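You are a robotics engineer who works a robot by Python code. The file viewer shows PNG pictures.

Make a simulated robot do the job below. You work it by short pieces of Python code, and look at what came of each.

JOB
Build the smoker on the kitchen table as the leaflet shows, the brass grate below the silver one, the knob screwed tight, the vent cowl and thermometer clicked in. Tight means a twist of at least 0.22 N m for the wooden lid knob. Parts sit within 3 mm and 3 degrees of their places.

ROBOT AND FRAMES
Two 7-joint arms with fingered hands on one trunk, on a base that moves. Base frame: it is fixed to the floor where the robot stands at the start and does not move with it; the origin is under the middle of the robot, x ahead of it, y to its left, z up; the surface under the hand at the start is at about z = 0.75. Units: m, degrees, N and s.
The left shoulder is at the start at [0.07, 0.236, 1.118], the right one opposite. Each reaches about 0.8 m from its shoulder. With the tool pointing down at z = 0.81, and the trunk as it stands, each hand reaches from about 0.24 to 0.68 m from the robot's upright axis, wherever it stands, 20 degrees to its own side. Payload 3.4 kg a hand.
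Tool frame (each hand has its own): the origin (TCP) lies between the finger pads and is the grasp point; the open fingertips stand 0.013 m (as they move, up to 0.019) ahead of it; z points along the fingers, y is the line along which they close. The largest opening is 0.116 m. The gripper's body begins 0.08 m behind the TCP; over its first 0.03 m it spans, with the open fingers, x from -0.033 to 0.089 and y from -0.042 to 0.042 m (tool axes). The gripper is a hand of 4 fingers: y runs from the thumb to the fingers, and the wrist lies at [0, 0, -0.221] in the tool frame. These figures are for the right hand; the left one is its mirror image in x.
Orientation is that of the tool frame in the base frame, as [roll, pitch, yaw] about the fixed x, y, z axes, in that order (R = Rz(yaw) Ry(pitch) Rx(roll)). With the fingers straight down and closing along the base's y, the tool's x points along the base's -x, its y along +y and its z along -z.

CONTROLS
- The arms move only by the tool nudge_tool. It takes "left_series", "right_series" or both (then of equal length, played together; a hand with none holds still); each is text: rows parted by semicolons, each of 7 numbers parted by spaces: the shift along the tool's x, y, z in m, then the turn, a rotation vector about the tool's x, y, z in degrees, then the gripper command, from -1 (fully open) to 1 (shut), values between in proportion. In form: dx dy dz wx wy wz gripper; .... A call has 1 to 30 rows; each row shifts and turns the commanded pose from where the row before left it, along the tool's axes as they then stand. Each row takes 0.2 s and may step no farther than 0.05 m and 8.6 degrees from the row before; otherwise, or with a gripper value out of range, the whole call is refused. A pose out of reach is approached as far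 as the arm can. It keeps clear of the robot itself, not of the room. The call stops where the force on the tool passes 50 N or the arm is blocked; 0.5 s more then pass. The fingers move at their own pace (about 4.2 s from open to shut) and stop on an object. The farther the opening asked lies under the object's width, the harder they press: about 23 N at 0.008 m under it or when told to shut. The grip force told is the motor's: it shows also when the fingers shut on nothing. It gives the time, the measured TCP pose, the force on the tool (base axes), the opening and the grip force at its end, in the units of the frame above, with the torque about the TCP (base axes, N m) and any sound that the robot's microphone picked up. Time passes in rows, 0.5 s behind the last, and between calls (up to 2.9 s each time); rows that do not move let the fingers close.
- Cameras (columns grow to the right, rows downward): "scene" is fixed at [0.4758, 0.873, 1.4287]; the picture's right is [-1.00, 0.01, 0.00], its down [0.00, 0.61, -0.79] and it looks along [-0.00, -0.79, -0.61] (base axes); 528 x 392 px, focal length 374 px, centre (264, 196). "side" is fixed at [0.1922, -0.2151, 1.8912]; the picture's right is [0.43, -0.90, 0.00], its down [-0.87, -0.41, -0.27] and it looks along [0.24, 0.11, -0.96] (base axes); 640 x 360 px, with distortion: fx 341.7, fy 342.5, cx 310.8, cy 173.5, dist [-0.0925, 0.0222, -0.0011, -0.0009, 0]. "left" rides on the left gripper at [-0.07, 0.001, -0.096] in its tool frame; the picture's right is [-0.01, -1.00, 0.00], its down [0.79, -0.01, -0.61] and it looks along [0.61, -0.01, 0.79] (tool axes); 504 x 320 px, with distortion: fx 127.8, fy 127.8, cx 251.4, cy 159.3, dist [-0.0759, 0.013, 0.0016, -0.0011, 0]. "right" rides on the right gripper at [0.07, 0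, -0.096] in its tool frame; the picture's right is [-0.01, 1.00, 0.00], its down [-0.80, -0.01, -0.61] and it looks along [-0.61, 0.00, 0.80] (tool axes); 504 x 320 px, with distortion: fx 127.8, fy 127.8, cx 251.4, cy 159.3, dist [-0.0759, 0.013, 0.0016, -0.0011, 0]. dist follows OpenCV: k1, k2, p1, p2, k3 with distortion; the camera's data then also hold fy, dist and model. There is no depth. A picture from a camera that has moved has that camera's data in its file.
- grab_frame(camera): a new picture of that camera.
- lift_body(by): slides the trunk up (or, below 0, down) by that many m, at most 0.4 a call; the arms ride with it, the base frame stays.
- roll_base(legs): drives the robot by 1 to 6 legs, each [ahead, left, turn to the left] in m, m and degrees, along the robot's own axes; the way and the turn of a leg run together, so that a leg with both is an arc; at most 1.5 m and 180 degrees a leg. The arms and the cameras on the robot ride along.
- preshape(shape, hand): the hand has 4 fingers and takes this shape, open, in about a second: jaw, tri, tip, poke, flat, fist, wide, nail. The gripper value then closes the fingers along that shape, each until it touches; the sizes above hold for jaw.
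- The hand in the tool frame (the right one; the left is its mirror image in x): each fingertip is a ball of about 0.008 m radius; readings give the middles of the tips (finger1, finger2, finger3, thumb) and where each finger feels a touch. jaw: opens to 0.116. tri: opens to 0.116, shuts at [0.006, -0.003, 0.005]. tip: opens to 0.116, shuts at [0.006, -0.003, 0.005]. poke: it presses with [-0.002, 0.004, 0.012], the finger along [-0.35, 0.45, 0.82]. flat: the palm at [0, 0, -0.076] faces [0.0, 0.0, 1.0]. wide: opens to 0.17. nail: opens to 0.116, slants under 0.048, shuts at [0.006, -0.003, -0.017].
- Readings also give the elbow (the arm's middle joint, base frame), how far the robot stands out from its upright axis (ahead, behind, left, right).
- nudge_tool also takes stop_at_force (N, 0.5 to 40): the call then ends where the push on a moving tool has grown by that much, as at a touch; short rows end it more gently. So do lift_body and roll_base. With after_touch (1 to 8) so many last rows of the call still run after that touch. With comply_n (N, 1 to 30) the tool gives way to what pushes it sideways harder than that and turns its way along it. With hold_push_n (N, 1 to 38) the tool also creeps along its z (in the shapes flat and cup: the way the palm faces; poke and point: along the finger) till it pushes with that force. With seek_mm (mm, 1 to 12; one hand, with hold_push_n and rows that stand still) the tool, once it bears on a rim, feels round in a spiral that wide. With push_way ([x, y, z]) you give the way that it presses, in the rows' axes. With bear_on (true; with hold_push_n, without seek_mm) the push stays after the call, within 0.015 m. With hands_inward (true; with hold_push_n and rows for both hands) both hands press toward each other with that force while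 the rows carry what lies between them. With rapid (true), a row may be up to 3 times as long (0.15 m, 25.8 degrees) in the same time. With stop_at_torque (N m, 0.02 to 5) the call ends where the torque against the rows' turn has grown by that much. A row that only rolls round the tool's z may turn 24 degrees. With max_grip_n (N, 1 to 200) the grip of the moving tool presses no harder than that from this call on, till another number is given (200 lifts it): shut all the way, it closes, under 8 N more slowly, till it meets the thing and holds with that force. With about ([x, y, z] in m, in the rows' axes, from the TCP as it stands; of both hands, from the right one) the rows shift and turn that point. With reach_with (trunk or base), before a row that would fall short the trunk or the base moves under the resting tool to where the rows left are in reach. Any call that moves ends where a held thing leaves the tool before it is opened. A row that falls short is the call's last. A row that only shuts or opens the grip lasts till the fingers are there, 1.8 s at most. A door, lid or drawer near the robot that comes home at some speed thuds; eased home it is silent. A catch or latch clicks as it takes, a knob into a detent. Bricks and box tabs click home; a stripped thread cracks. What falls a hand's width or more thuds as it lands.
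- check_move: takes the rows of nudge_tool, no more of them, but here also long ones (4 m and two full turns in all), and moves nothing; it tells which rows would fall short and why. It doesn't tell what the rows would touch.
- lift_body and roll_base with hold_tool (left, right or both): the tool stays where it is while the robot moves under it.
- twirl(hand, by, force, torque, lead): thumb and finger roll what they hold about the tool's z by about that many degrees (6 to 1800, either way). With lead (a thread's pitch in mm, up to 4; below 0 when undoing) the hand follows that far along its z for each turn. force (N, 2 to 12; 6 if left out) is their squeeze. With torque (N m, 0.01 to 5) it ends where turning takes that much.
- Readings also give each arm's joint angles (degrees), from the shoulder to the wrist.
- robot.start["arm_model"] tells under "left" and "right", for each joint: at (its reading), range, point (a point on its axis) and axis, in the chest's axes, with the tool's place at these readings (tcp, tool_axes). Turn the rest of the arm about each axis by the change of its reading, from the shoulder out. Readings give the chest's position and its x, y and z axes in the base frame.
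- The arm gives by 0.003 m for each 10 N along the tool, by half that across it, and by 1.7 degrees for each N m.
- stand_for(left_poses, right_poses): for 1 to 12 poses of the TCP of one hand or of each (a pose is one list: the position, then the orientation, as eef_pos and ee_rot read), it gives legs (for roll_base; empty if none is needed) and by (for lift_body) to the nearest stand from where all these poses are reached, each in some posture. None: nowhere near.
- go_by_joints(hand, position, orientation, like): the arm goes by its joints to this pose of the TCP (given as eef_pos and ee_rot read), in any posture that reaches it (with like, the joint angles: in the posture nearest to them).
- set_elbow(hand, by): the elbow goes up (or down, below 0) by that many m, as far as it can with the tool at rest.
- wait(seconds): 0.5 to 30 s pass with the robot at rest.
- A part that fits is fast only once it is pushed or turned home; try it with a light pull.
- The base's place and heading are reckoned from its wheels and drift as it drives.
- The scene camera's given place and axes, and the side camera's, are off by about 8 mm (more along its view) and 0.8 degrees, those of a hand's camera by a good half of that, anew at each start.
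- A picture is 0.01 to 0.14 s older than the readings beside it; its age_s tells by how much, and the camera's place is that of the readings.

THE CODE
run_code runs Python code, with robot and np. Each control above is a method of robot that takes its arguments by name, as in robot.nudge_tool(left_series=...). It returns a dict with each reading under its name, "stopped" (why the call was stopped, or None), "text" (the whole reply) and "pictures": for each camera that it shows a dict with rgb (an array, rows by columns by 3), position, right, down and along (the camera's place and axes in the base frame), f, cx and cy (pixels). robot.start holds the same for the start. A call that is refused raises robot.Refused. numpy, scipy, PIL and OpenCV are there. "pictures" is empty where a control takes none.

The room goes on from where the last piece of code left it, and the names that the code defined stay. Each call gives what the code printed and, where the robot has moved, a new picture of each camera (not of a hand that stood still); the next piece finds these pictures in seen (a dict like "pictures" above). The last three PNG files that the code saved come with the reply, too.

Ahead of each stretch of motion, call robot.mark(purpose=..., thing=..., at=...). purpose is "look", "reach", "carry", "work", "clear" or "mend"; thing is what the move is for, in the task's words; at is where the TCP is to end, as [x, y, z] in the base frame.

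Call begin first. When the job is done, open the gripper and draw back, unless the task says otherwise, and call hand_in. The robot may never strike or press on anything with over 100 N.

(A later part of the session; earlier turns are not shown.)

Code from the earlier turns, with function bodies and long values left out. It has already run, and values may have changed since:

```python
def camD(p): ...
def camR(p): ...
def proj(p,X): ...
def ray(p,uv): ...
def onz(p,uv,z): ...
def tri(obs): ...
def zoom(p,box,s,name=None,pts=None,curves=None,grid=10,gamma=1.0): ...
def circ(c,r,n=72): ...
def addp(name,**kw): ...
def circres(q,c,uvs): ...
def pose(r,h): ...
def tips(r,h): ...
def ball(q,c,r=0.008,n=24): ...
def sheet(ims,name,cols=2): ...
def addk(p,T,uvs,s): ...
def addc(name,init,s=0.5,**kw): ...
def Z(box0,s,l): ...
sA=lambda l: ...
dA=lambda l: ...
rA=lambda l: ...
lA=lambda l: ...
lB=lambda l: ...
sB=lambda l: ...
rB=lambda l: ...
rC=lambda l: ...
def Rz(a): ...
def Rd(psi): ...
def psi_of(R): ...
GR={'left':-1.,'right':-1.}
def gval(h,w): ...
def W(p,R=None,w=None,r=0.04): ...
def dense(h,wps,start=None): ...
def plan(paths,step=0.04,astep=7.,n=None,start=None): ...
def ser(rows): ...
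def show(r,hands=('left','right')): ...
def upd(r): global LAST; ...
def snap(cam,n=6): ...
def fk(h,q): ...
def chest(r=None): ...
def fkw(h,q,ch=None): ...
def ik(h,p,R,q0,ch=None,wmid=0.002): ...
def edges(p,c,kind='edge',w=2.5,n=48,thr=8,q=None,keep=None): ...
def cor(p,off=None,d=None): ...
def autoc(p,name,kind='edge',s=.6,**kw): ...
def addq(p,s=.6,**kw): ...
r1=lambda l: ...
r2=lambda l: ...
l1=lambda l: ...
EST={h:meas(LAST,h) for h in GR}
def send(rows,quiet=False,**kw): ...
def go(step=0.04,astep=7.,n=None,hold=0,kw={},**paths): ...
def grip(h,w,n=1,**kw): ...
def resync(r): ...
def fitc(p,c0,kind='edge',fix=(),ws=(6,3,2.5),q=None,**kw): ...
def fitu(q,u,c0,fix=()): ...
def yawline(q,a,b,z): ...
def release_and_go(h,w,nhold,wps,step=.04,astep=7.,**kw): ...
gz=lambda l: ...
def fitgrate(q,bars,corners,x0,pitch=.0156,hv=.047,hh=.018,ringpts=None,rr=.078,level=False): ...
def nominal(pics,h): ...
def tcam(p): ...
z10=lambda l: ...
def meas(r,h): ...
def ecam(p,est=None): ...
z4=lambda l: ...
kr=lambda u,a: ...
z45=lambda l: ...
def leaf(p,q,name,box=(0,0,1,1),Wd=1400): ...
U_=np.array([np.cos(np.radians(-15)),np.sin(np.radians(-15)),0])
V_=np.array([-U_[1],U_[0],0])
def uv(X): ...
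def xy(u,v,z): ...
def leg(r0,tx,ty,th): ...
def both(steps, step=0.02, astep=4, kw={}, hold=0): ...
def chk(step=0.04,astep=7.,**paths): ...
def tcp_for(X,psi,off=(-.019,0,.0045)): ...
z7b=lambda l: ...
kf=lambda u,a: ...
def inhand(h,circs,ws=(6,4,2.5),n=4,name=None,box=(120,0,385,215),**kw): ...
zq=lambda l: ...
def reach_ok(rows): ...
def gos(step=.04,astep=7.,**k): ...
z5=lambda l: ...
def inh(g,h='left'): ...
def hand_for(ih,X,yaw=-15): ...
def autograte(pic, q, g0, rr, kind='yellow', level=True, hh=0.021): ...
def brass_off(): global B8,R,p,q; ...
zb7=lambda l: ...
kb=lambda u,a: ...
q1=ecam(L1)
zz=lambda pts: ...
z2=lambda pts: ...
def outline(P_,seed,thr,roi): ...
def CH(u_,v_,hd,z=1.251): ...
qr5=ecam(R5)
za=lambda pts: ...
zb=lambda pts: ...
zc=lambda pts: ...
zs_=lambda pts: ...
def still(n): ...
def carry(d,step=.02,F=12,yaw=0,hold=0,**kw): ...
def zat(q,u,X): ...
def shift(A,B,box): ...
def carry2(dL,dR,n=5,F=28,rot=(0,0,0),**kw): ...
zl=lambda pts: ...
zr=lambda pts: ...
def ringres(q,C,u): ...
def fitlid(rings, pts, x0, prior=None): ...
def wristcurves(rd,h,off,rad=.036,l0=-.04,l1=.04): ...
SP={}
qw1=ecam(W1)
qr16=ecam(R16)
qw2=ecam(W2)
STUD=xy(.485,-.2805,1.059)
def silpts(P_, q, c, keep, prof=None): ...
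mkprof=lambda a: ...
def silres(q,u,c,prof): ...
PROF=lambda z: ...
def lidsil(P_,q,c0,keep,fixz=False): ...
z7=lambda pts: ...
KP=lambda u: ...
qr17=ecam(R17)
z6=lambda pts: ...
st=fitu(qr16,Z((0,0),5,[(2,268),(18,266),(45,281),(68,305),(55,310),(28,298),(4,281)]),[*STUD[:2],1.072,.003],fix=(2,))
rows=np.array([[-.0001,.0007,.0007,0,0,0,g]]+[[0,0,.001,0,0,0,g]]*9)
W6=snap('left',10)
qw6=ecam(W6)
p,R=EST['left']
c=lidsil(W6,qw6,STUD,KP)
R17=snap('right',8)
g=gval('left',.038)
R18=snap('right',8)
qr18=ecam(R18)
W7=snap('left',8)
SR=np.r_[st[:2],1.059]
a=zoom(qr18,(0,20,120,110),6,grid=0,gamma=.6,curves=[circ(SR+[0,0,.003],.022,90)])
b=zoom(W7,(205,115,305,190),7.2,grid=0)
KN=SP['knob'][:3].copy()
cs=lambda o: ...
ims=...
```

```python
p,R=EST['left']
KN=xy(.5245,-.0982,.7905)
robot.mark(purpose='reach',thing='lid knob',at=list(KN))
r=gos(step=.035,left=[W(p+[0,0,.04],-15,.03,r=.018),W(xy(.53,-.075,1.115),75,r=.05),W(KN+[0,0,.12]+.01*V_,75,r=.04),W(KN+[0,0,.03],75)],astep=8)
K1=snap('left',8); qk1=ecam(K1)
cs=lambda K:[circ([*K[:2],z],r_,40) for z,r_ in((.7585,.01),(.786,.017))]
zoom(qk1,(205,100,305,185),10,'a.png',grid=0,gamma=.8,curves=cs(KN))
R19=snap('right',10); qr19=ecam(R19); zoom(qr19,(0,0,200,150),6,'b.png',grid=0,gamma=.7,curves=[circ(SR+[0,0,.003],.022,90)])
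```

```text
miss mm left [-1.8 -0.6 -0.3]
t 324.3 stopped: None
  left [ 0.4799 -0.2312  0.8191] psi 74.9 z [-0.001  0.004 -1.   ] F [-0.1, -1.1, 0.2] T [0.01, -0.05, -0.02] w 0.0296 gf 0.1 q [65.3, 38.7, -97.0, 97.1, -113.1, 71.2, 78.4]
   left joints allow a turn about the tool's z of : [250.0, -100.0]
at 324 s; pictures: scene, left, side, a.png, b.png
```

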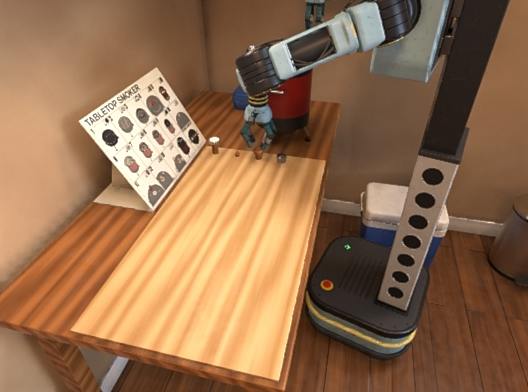

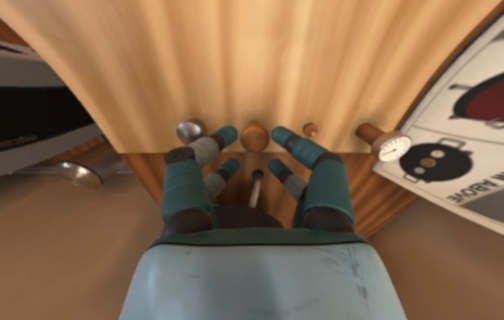

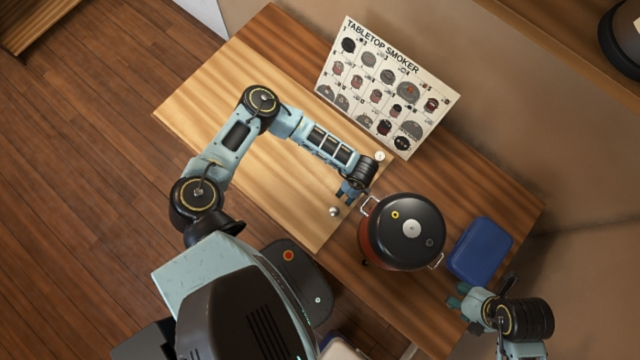

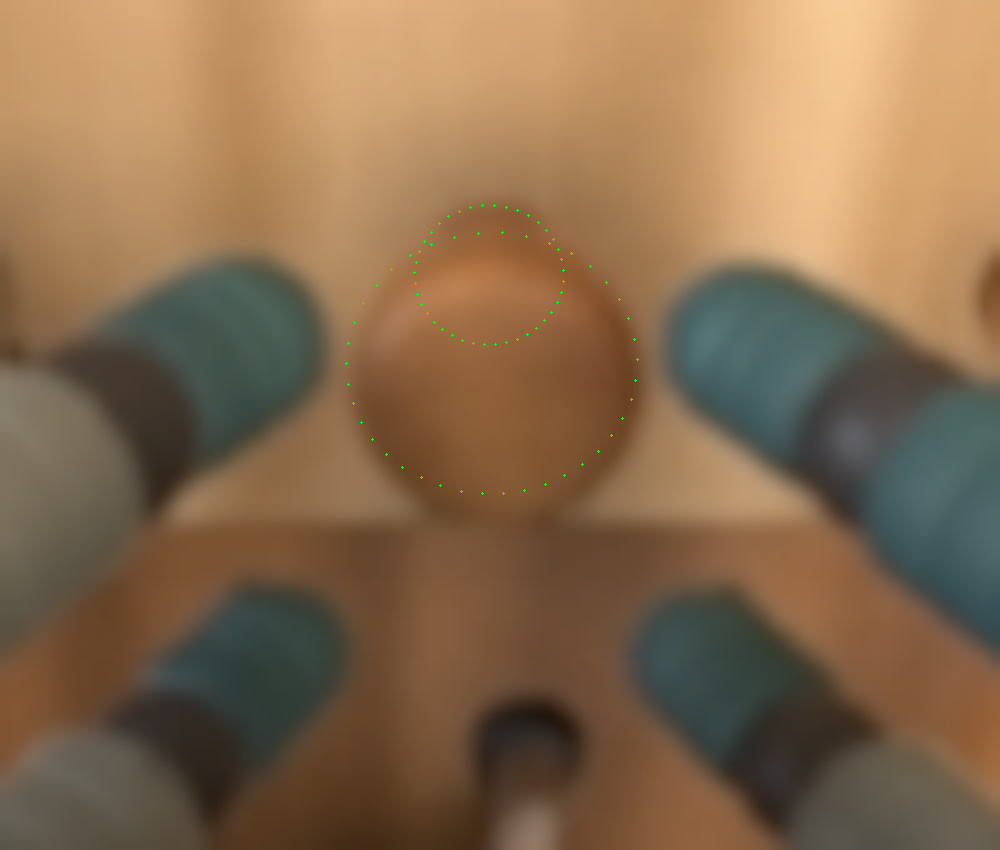

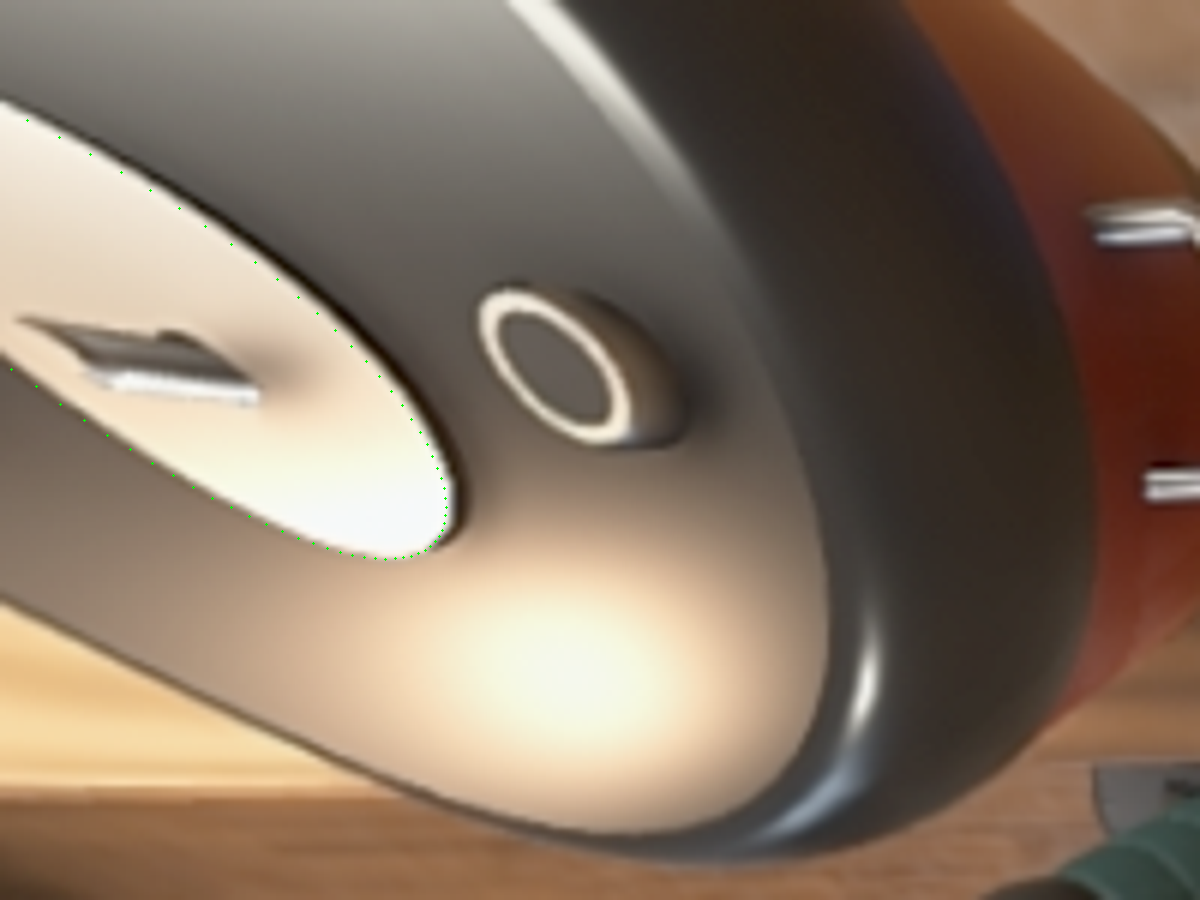

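```python
zoom(qk1,(340,100,504,210),8,'b.png',grid=0,gamma=.9)
KN=xy(.5252,-.0985,.7905)
r=go(step=.01,left=[W(KN,75,.026)])
K2=snap('left',8); qk2=ecam(K2)
cs=lambda K:[circ([*K[:2],z],r_,40) for z,r_ in((.7585,.01),(.786,.017),(.7925,.015))]
zoom(qk2,(205,110,305,195),10,'a.png',grid=0,gamma=.8,curves=cs(KN))
sheet([zoom(qk1,(165,110,215,155),12,grid=0,gamma=.8),zoom(cor(snap('scene',10)),(238,125,295,170),12,grid=0,gamma=.9)],'c.png')
p,R=EST['left']; print(R.T@(KN-p))
```

```text
miss mm left [-0.1  1.8 -0.8]
t 325.8 stopped: None
  left [ 0.4818 -0.2294  0.7892] psi 74.8 z [ 0.001  0.009 -1.   ] F [-0.3, 0.4, -0.2] T [-0.02, 0.0, 0.03] w 0.026 gf 0.0 q [62.5, 36.6, -97.9, 92.2, -114.8, 67.9, 77.0]
   left joints allow a turn about the tool's z of : [250.0, -100.0]
[ 0.0007 -0.0002 -0.0003]
at 326 s; pictures: scene, left, side, b.png, a.png, c.png
```

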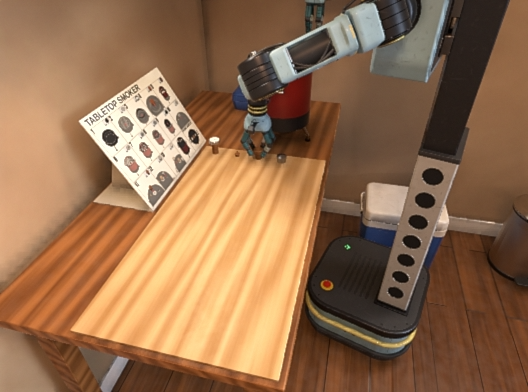

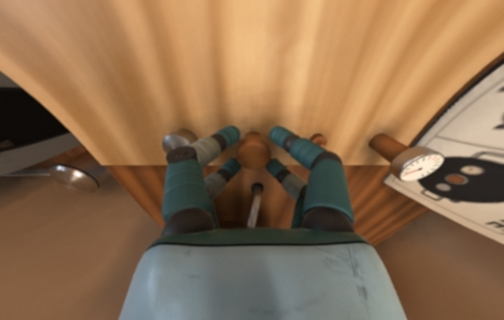

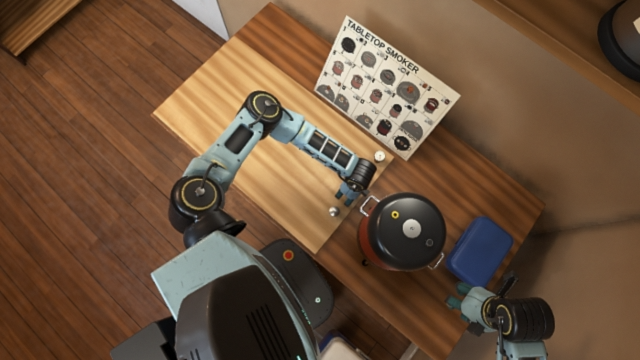

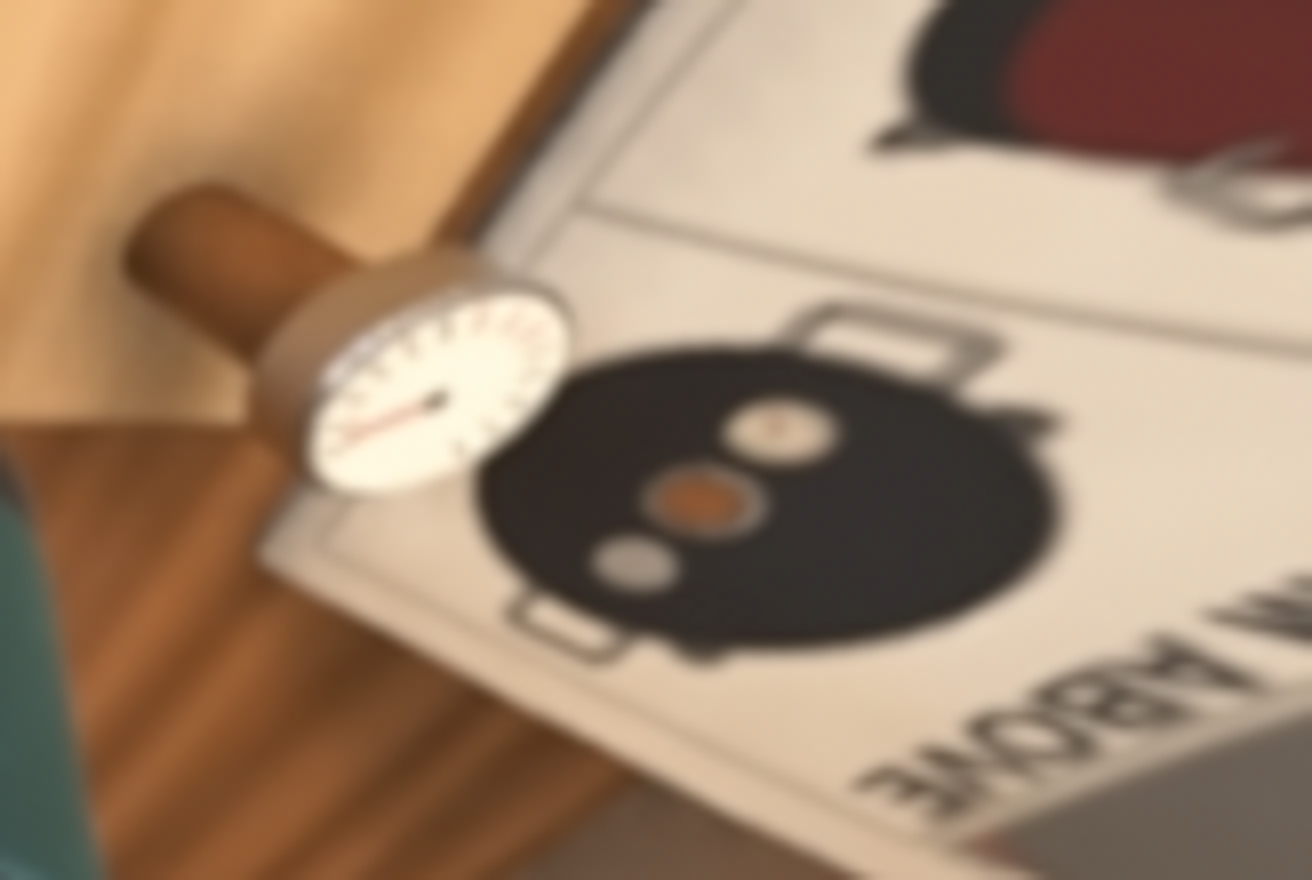

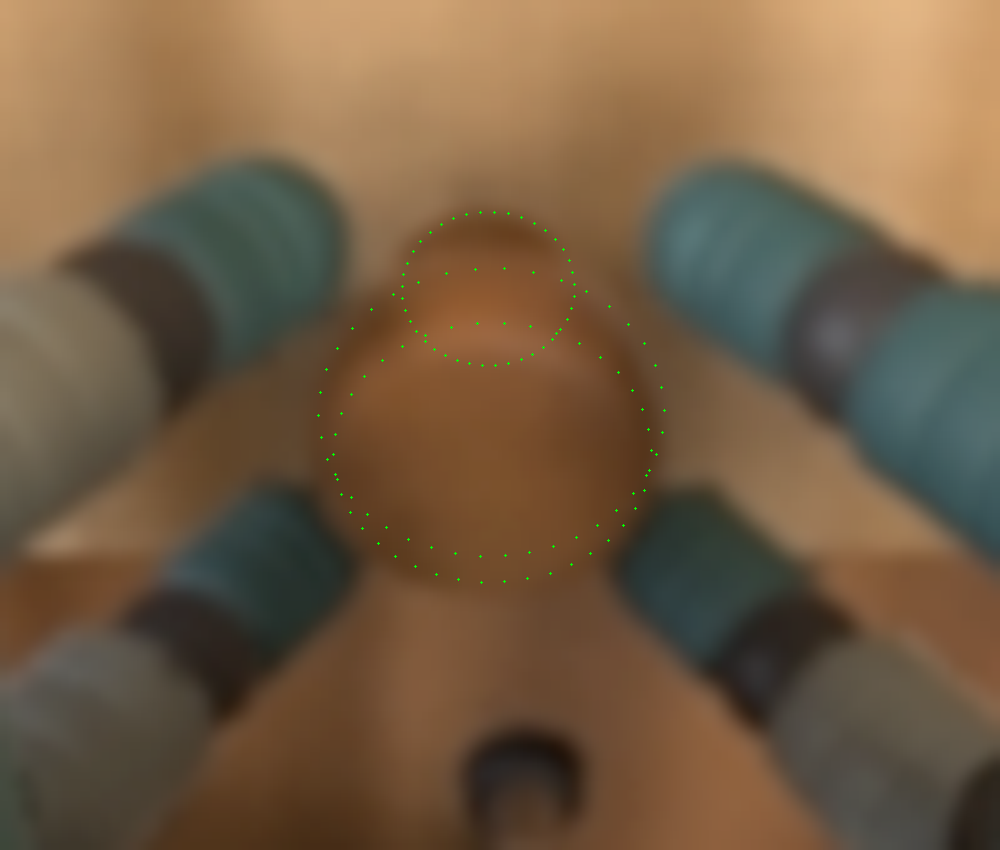

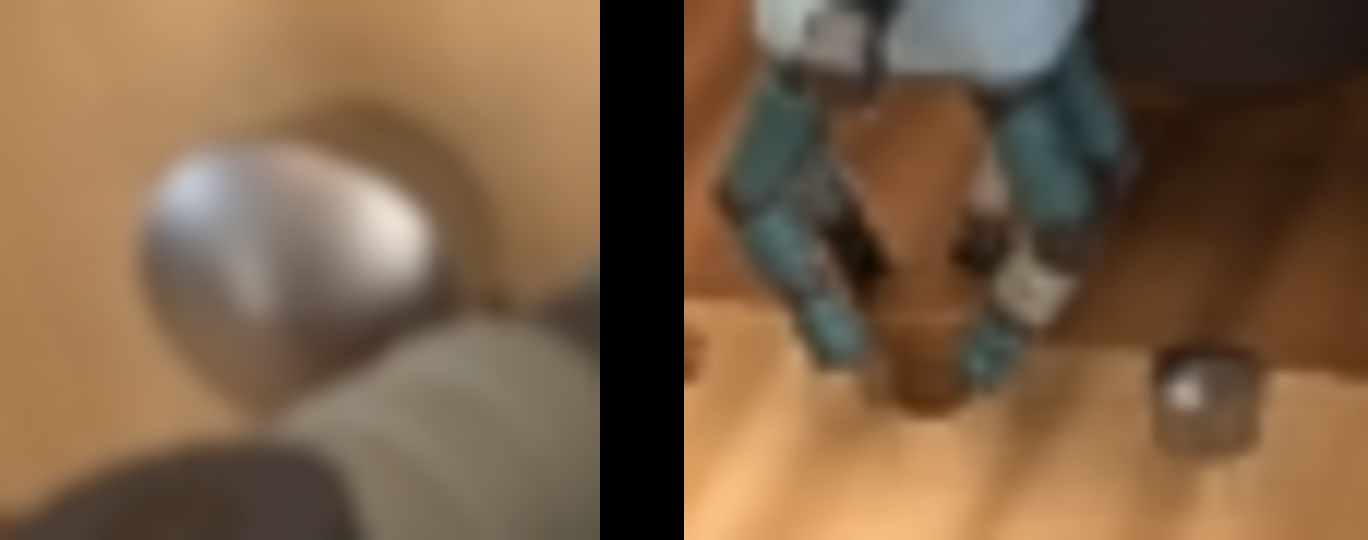

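```python
rows=np.array([[.0006,0,-.0008,0,0,0,gval('left',.02)],[0,0,0,0,0,0,1],[0,0,0,0,0,0,1],[0,0,0,0,0,0,1]])
r=send({'left':rows},max_grip_n=12)
print(r['left_fingertips'])
K3=snap('left',8); qk3=ecam(K3)
zoom(qk3,(205,110,305,195),10,'a.png',grid=0,gamma=.8,curves=cs(KN))
zoom(qk2,(360,115,504,225),9,'b.png',grid=0,gamma=1)
p,R=EST['left']; print(R.T@(KN-p))
```

```text
miss mm left [ 0.1  0.3 -0. ]
t 327.4 stopped: None
  left [ 0.4818 -0.2305  0.7911] psi 74.9 z [-0.004  0.006 -1.   ] F [-0.2, 0.3, -0.2] T [-0.03, 0.02, 0.01] w 0.0172 gf 12.5 q [62.5, 36.5, -97.9, 92.3, -114.8, 68.0, 77.1]
   left_mean force : [-0.12, -0.09, 0.49]
   left_touch : [[-0.0155, 0.0087, 0.0037], [0.0135, 0.0039, 0.0024], [0.0142, -0.0064, 0.0022], [-0.0157, -0.0105, 0.003]]
   right_mean force : [0.21, -0.02, -0.11]
   left joints allow a turn about the tool's z of : [250.0, -100.0]
[[-0.0188, 0.011, 0.0019], [0.0188, 0.0058, 0.0015], [0.0189, -0.0085, 0.0021], [-0.0195, -0.0133, 0.0026]]
[ 0.0002 -0.0002  0.0005]
at 327 s; pictures: scene, left, side, a.png, b.png
```

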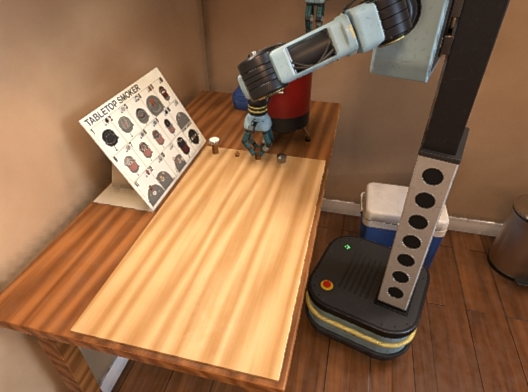

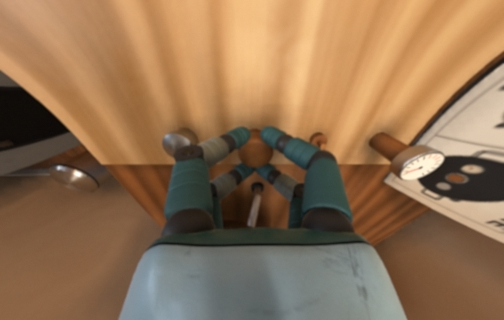

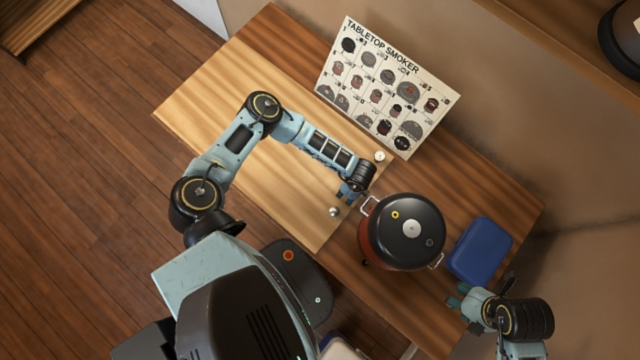

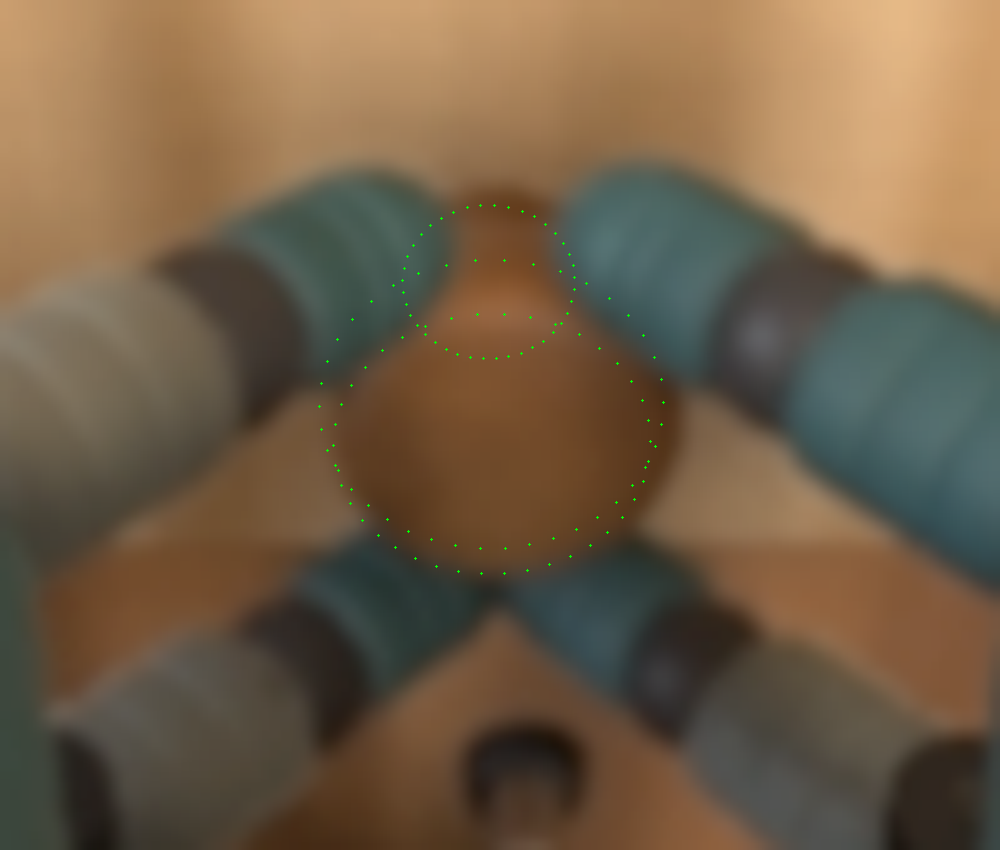

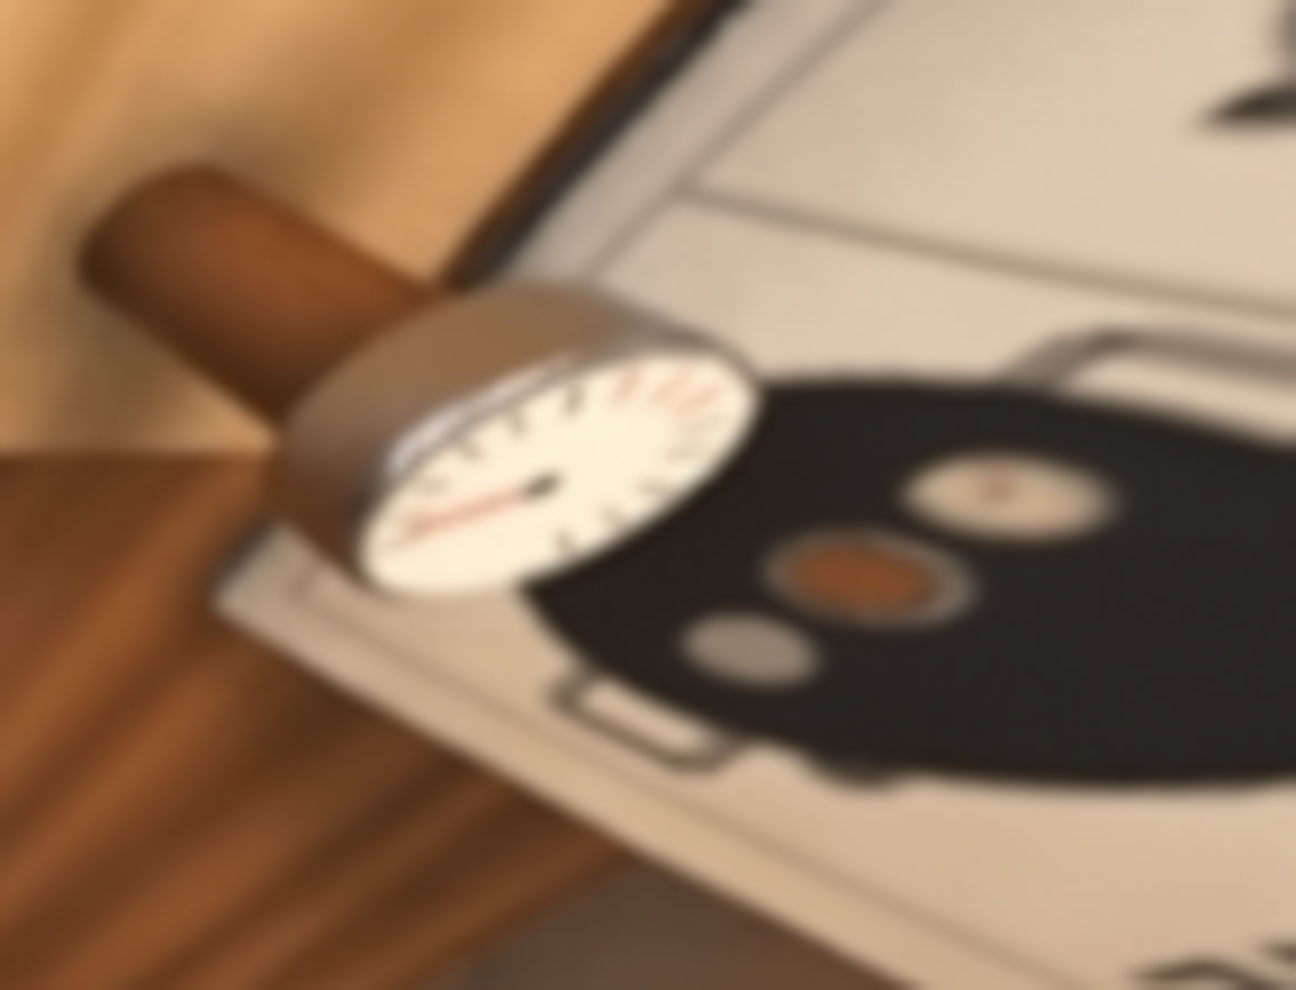

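```python
robot.mark(purpose='carry',thing='lid knob',at=list(STUD+[0,0,.045]))
p,R=EST['left']
r=go(step=.006,left=[W(p+[0,0,.015],75)])
print(r['left_fingertips'])
K4=snap('left',8); qk4=ecam(K4); p,R=EST['left']
def kcs(p,R,x=-.002,y=-.001,zb=.0325): return [p+(circ([x,y,zb-h],r_,40))@R.T for h,r_ in((0,.01),(.029,.0167),(.034,.015))]
sheet([zoom(qk3,(215,115,295,185),9,grid=0,gamma=.8),zoom(qk4,(215,115,295,185),9,grid=0,gamma=.8,curves=kcs(p,R))],'a.png')
zoom(cor(snap('scene',10)),(238,120,295,170),16,'c.png',grid=0,gamma=.9)
```

```text
miss mm left [-0.1 -0.1  0.7]
t 328.9 stopped: None
  left [ 0.4818 -0.2304  0.8066] psi 75.3 z [-0.    -0.002 -1.   ] F [0.0, -0.1, -0.6] T [0.0, 0.0, 0.0] w 0.0171 gf 12.3 q [64.9, 37.8, -98.7, 94.9, -113.3, 68.5, 78.4]
   left_touch : [[-0.0159, 0.0081, 0.003], [0.0146, 0.0047, 0.0024], [0.0143, -0.0064, 0.0028], [-0.0149, -0.0094, 0.0036]]
   left joints allow a turn about the tool's z of : [250.0, -100.0]
[[-0.0188, 0.011, 0.0019], [0.0188, 0.0058, 0.0015], [0.0189, -0.0085, 0.0021], [-0.0195, -0.0133, 0.0026]]
at 329 s; pictures: scene, left, side, a.png, c.png
```

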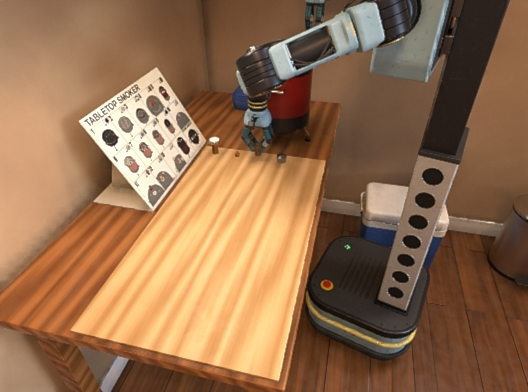

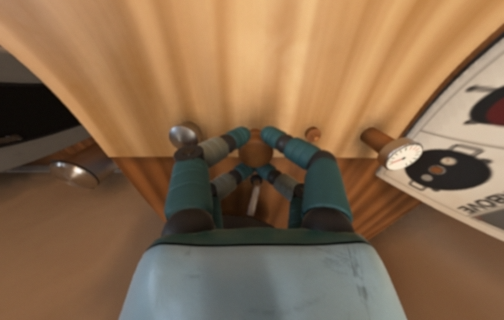

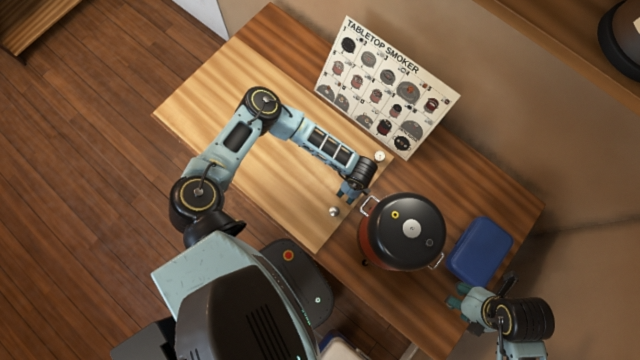

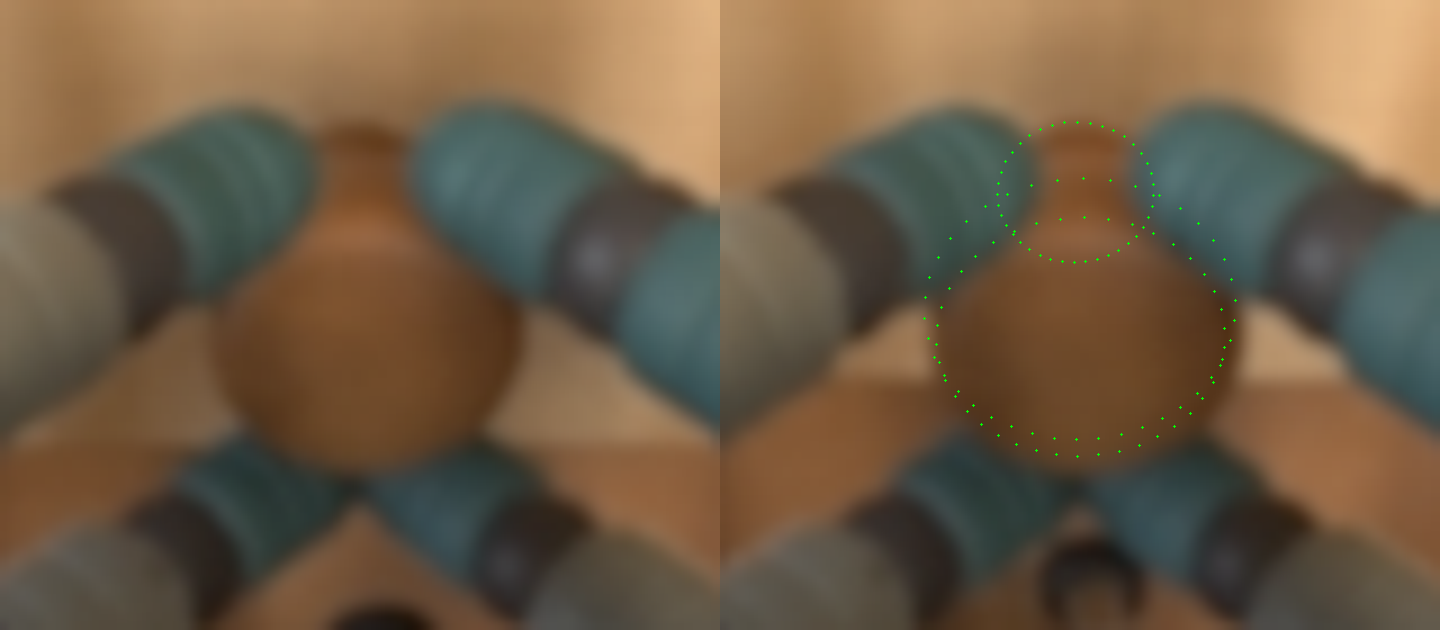

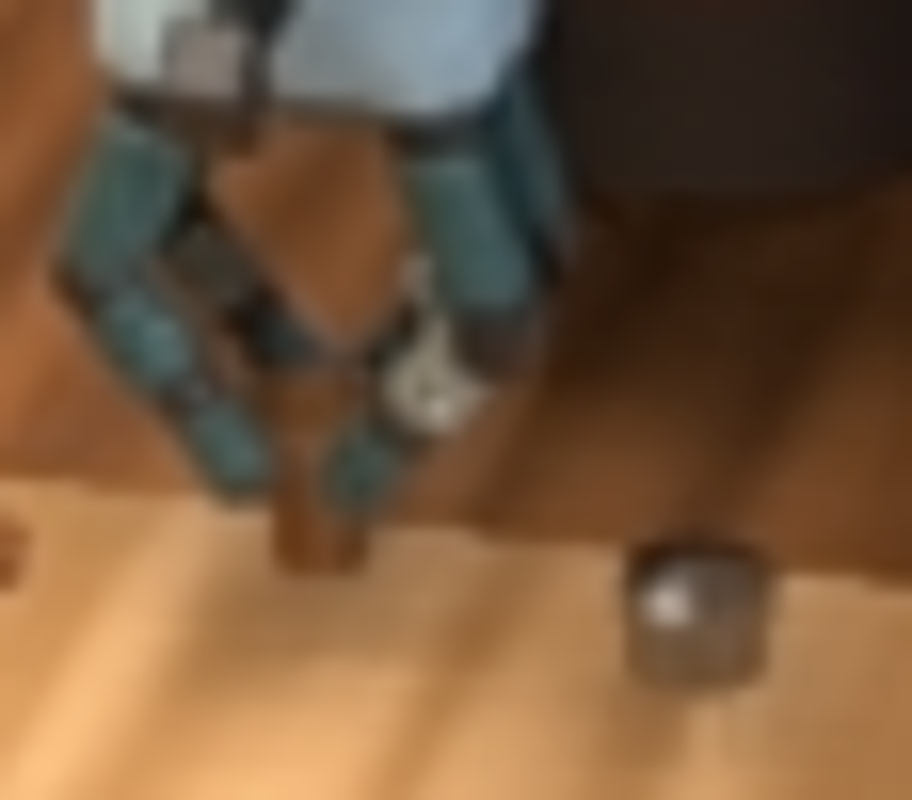

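```python
STUD=xy(.4852,-.2800,1.0577)
KO=np.array([-.002,-.001,.0325])
T=STUD+[0,0,.0175]-Rd(146)@KO
p,R=EST['left']
r=gos(step=.035,left=[W(p+[0,0,.1]+.012*V_,75,r=.04),W(xy(.525,-.08,1.135),78,r=.05),W(T+[0,0,.022],146,r=.012),W(T,146)],astep=8)
K5=snap('left',8); qk5=ecam(K5); p,R=EST['left']
zoom(qk5,(160,20,350,200),6,'a.png',grid=0,gamma=.7,curves=[circ(STUD,.075,60),circ(STUD+[0,0,.003],.022,60)]+kcs(p,R))
R20=snap('right',10); qr20=ecam(R20); zoom(qr20,(0,0,150,120),8,'b.png',grid=0,gamma=.7,curves=[circ(SR+[0,0,.0175],.01,60)])
print(r['left_fingertips'])
```

```text
miss mm left [ 0.6 -0.3  1. ]
t 333.7 stopped: None
  left [ 0.397  -0.3979  1.1086] psi 146.1 z [ 0.003 -0.002 -1.   ] F [0.9, 0.2, 1.3] T [0.05, 0.02, 0.0] w 0.0161 gf 12.0 q [97.3, 8.1, -84.5, 84.4, -83.7, 97.0, 163.1]
   left_touch : [[-0.0147, 0.0083, 0.0027], [0.014, 0.0041, 0.0016], [0.0136, -0.0055, 0.0024], [-0.0147, -0.01, 0.0035]]
   left joints allow a turn about the tool's z of : [330.0, -10.0]
[[-0.0189, 0.0109, 0.0033], [0.0188, 0.0058, 0.0015], [0.0189, -0.0085, 0.0021], [-0.0194, -0.0132, 0.0029]]
at 334 s; pictures: scene, left, side, a.png, b.png
```

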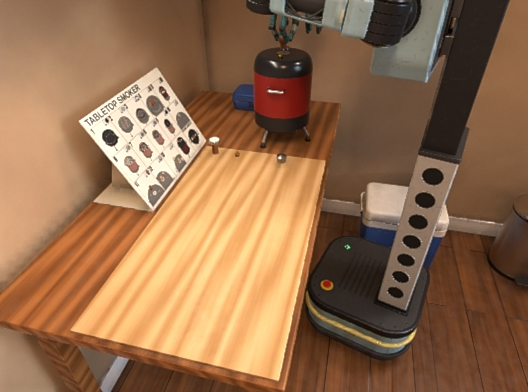

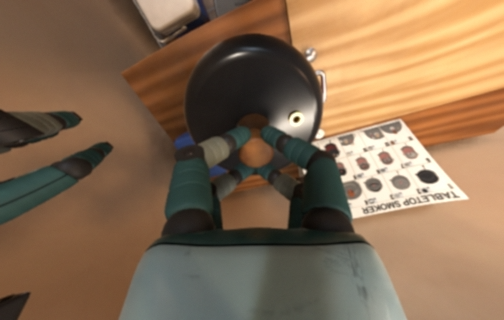

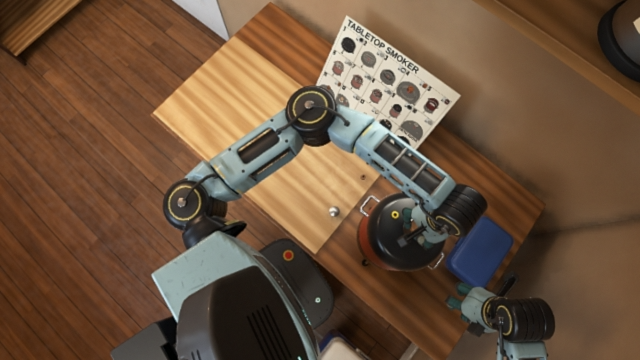

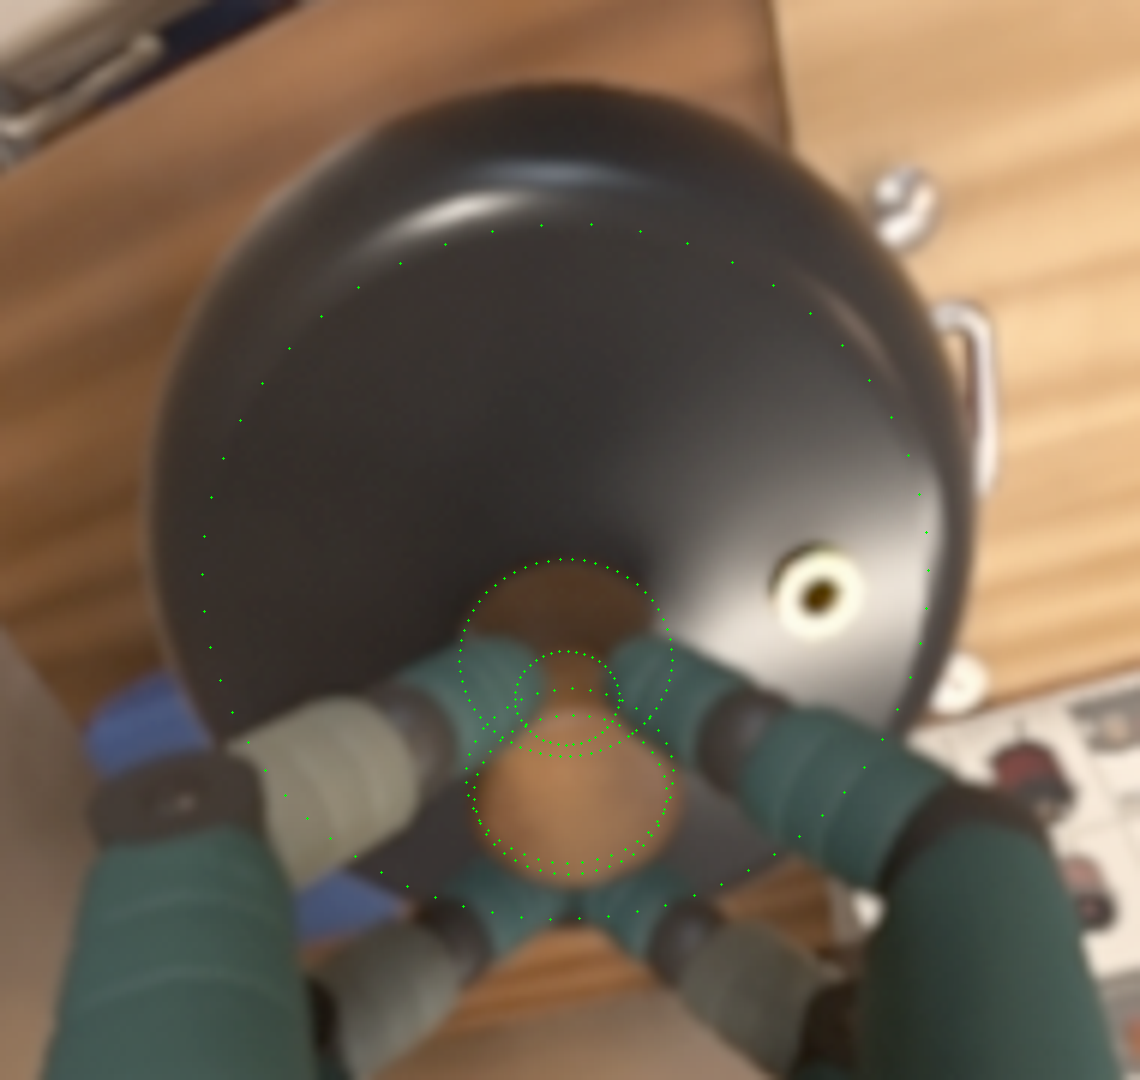

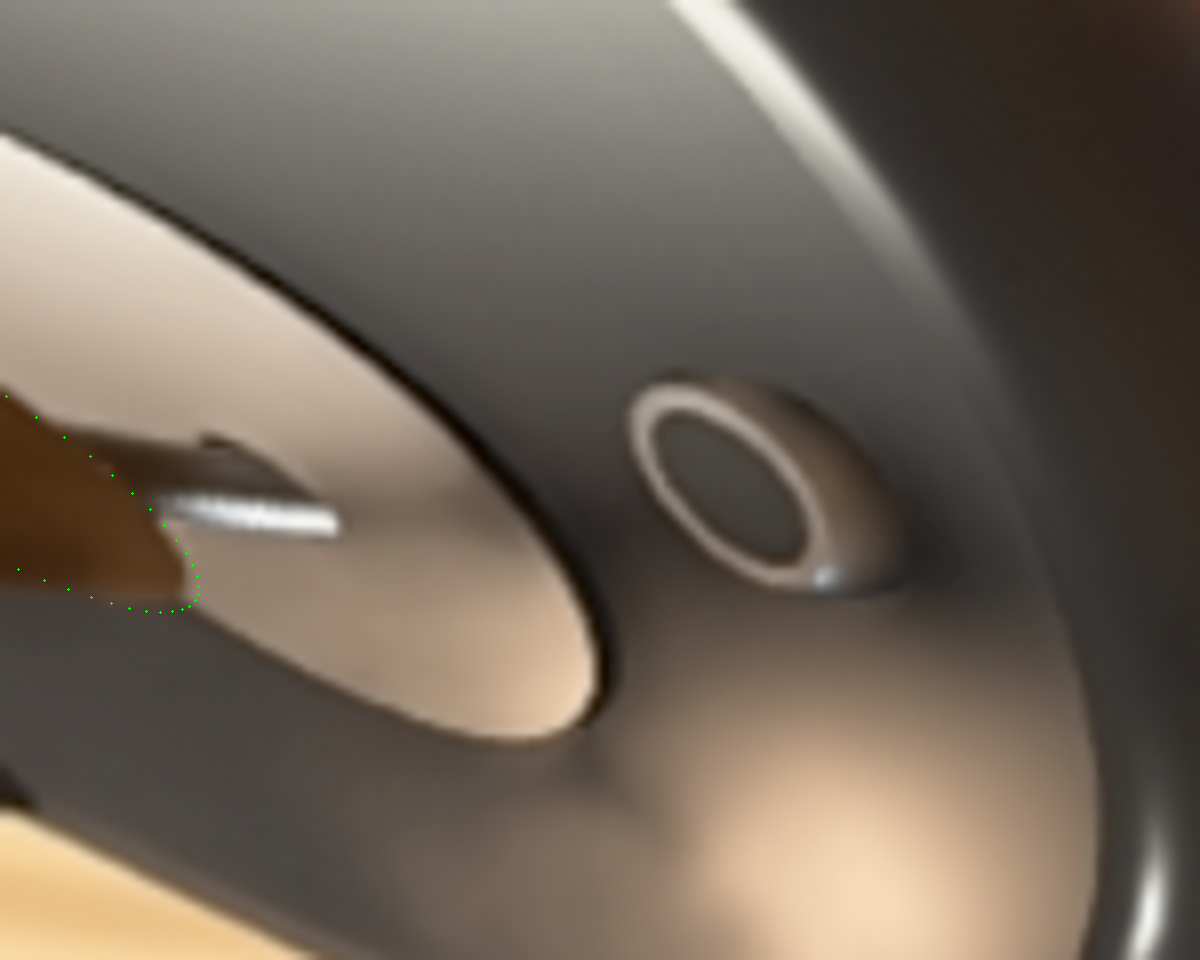

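```python
p,R=EST['left']
c=lidsil(K5,qk5,STUD,lambda u:7<u[1]<128 and not(u[0]>300 and 48<u[1]<105)); print('tool',R.T@(c-p),'knob base',uv(p+R@KO))
zk=lambda pts:Z((160,20),6,pts)
print('grom',uv(onz(qk5,zk([(818,596)]),1.0645))-[0,.0525,0])
z8=lambda pts:Z((0,0),8,pts)
for z in(1.0755,1.0765,1.0775):
    k=fitu(qr20,z8([(3,388),(50,422),(100,468),(150,518),(175,555),(187,582),(178,598),(150,601)]),[*SR[:2],z,.01],fix=(2,)); print(z,uv(k[:3])-uv(SR))
    k=fitu(qr20,z8([(3,388),(50,422),(100,468),(150,518),(175,555),(187,582),(178,598),(150,601)]),[*SR[:2],z,.01],fix=(2,3)); print(z,uv(k[:3])-uv(SR))
k=fitu(qr20,z8([(3,133),(200,238),(400,375),(520,505),(596,670),(570,725),(510,740),(400,712),(280,655)]),[*SR[:2],1.062,.022],fix=(2,)); print('washer',uv(k[:3])-uv(SR))
zoom(qk5,(215,105,295,185),12,'a.png',grid=0,gamma=.6,curves=kcs(p,R)[:1]+[circ(c+[0,0,.003],.022,60)])
```

```text
lid axis [[ 0.4842 -0.2794  1.0555]] rms 0.45 50
tool [-0.0035 -0.0012  0.0526] knob base [[ 0.4855 -0.2801  1.0756]]
grom [[ 0.4846 -0.2813  1.0645]]
  fit [ 0.3967 -0.396   1.0755  0.0108] rms px 0.29
1.0755 [[0.0012 0.0022 0.0165]]
  fit [ 0.396  -0.3965  1.0755  0.01  ] rms px 0.35
1.0755 [[0.0007 0.0016 0.0165]]
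  fit [ 0.3962 -0.3976  1.0765  0.0107] rms px 0.29
1.0765 [[0.0012 0.0006 0.0175]]
  fit [ 0.3956 -0.398   1.0765  0.01  ] rms px 0.34
1.0765 [[0.0007 0.     0.0175]]
  fit [ 0.3957 -0.3991  1.0775  0.0106] rms px 0.29
1.0775 [[ 0.0011 -0.001   0.0185]]
  fit [ 0.3952 -0.3995  1.0775  0.01  ] rms px 0.33
1.0775 [[ 0.0007 -0.0015  0.0185]]
  fit [ 0.3954 -0.3991  1.062   0.0221] rms px 0.40
washer [[ 0.0008 -0.0011  0.003 ]]
at 334 s; pictures: a.png
```

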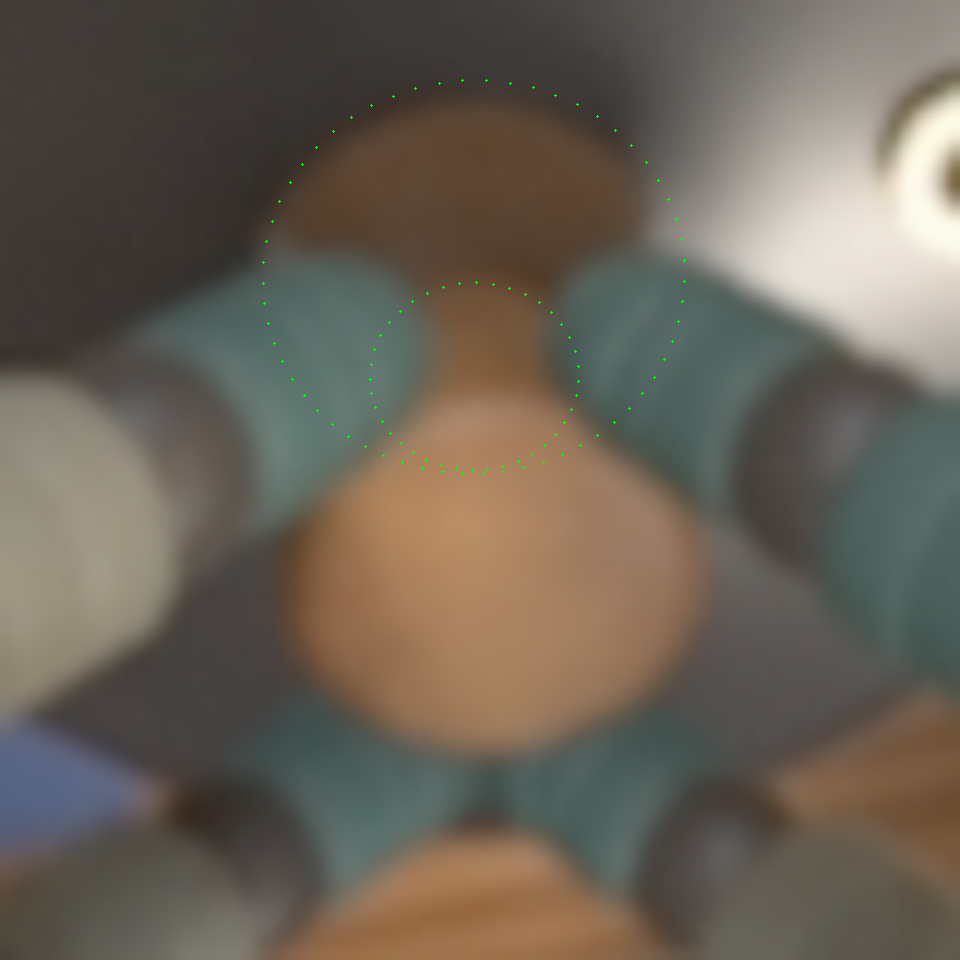

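```python
p,R=EST['left']; g=GR['left']
rows=np.array([np.r_[R.T@(-.0009*U_+[0,0,-.001]),0,0,0,g]]+[[0,0,.001,0,0,0,g]]*11)
r=send({'left':rows},stop_at_force=3)
K6=snap('left',8); qk6=ecam(K6); p,R=EST['left']; print('knob base',uv(p+R@KO))
R21=snap('right',10); qr21=ecam(R21); zoom(qr21,(0,0,150,120),8,'b.png',grid=0,gamma=.7,curves=[circ(SR+[0,0,(p+R@KO)[2]-STUD[2]],.0105,60)])
zoom(qk6,(215,105,295,185),12,'a.png',grid=0,gamma=.6,curves=kcs(p,R)[:1])
```

```text
miss mm left [-0.8 -2.1  7.3]
t 336.1 stopped: stopped in row 9 (left hand): the force on the tool changed by as much as was asked; the commanded pose now lies on the row's line, as far along as the tool got
  left [ 0.3969 -0.3998  1.1035] psi 146.1 z [ 0.001 -0.001 -1.   ] F [-0.6, 1.4, -0.1] T [0.03, 0.02, 0.0] w 0.016 gf 12.1 q [97.0, 7.7, -84.8, 84.2, -84.0, 96.6, 163.2]
   left_touch : [[-0.0148, 0.0084, 0.0022], [0.0135, 0.0045, 0.0022], [0.0132, -0.0058, 0.0019], [-0.0155, -0.0101, 0.0027]]
   left joints allow a turn about the tool's z of : [330.0, -10.0]
   stopped in row 9 (left hand) : the force on the tool changed by as much as was asked; the commanded pose now lies on the row's line, as far along as the tool got
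knob base [[ 0.4844 -0.2823  1.0709]]
at 336 s; pictures: scene, left, side, b.png, a.png
```

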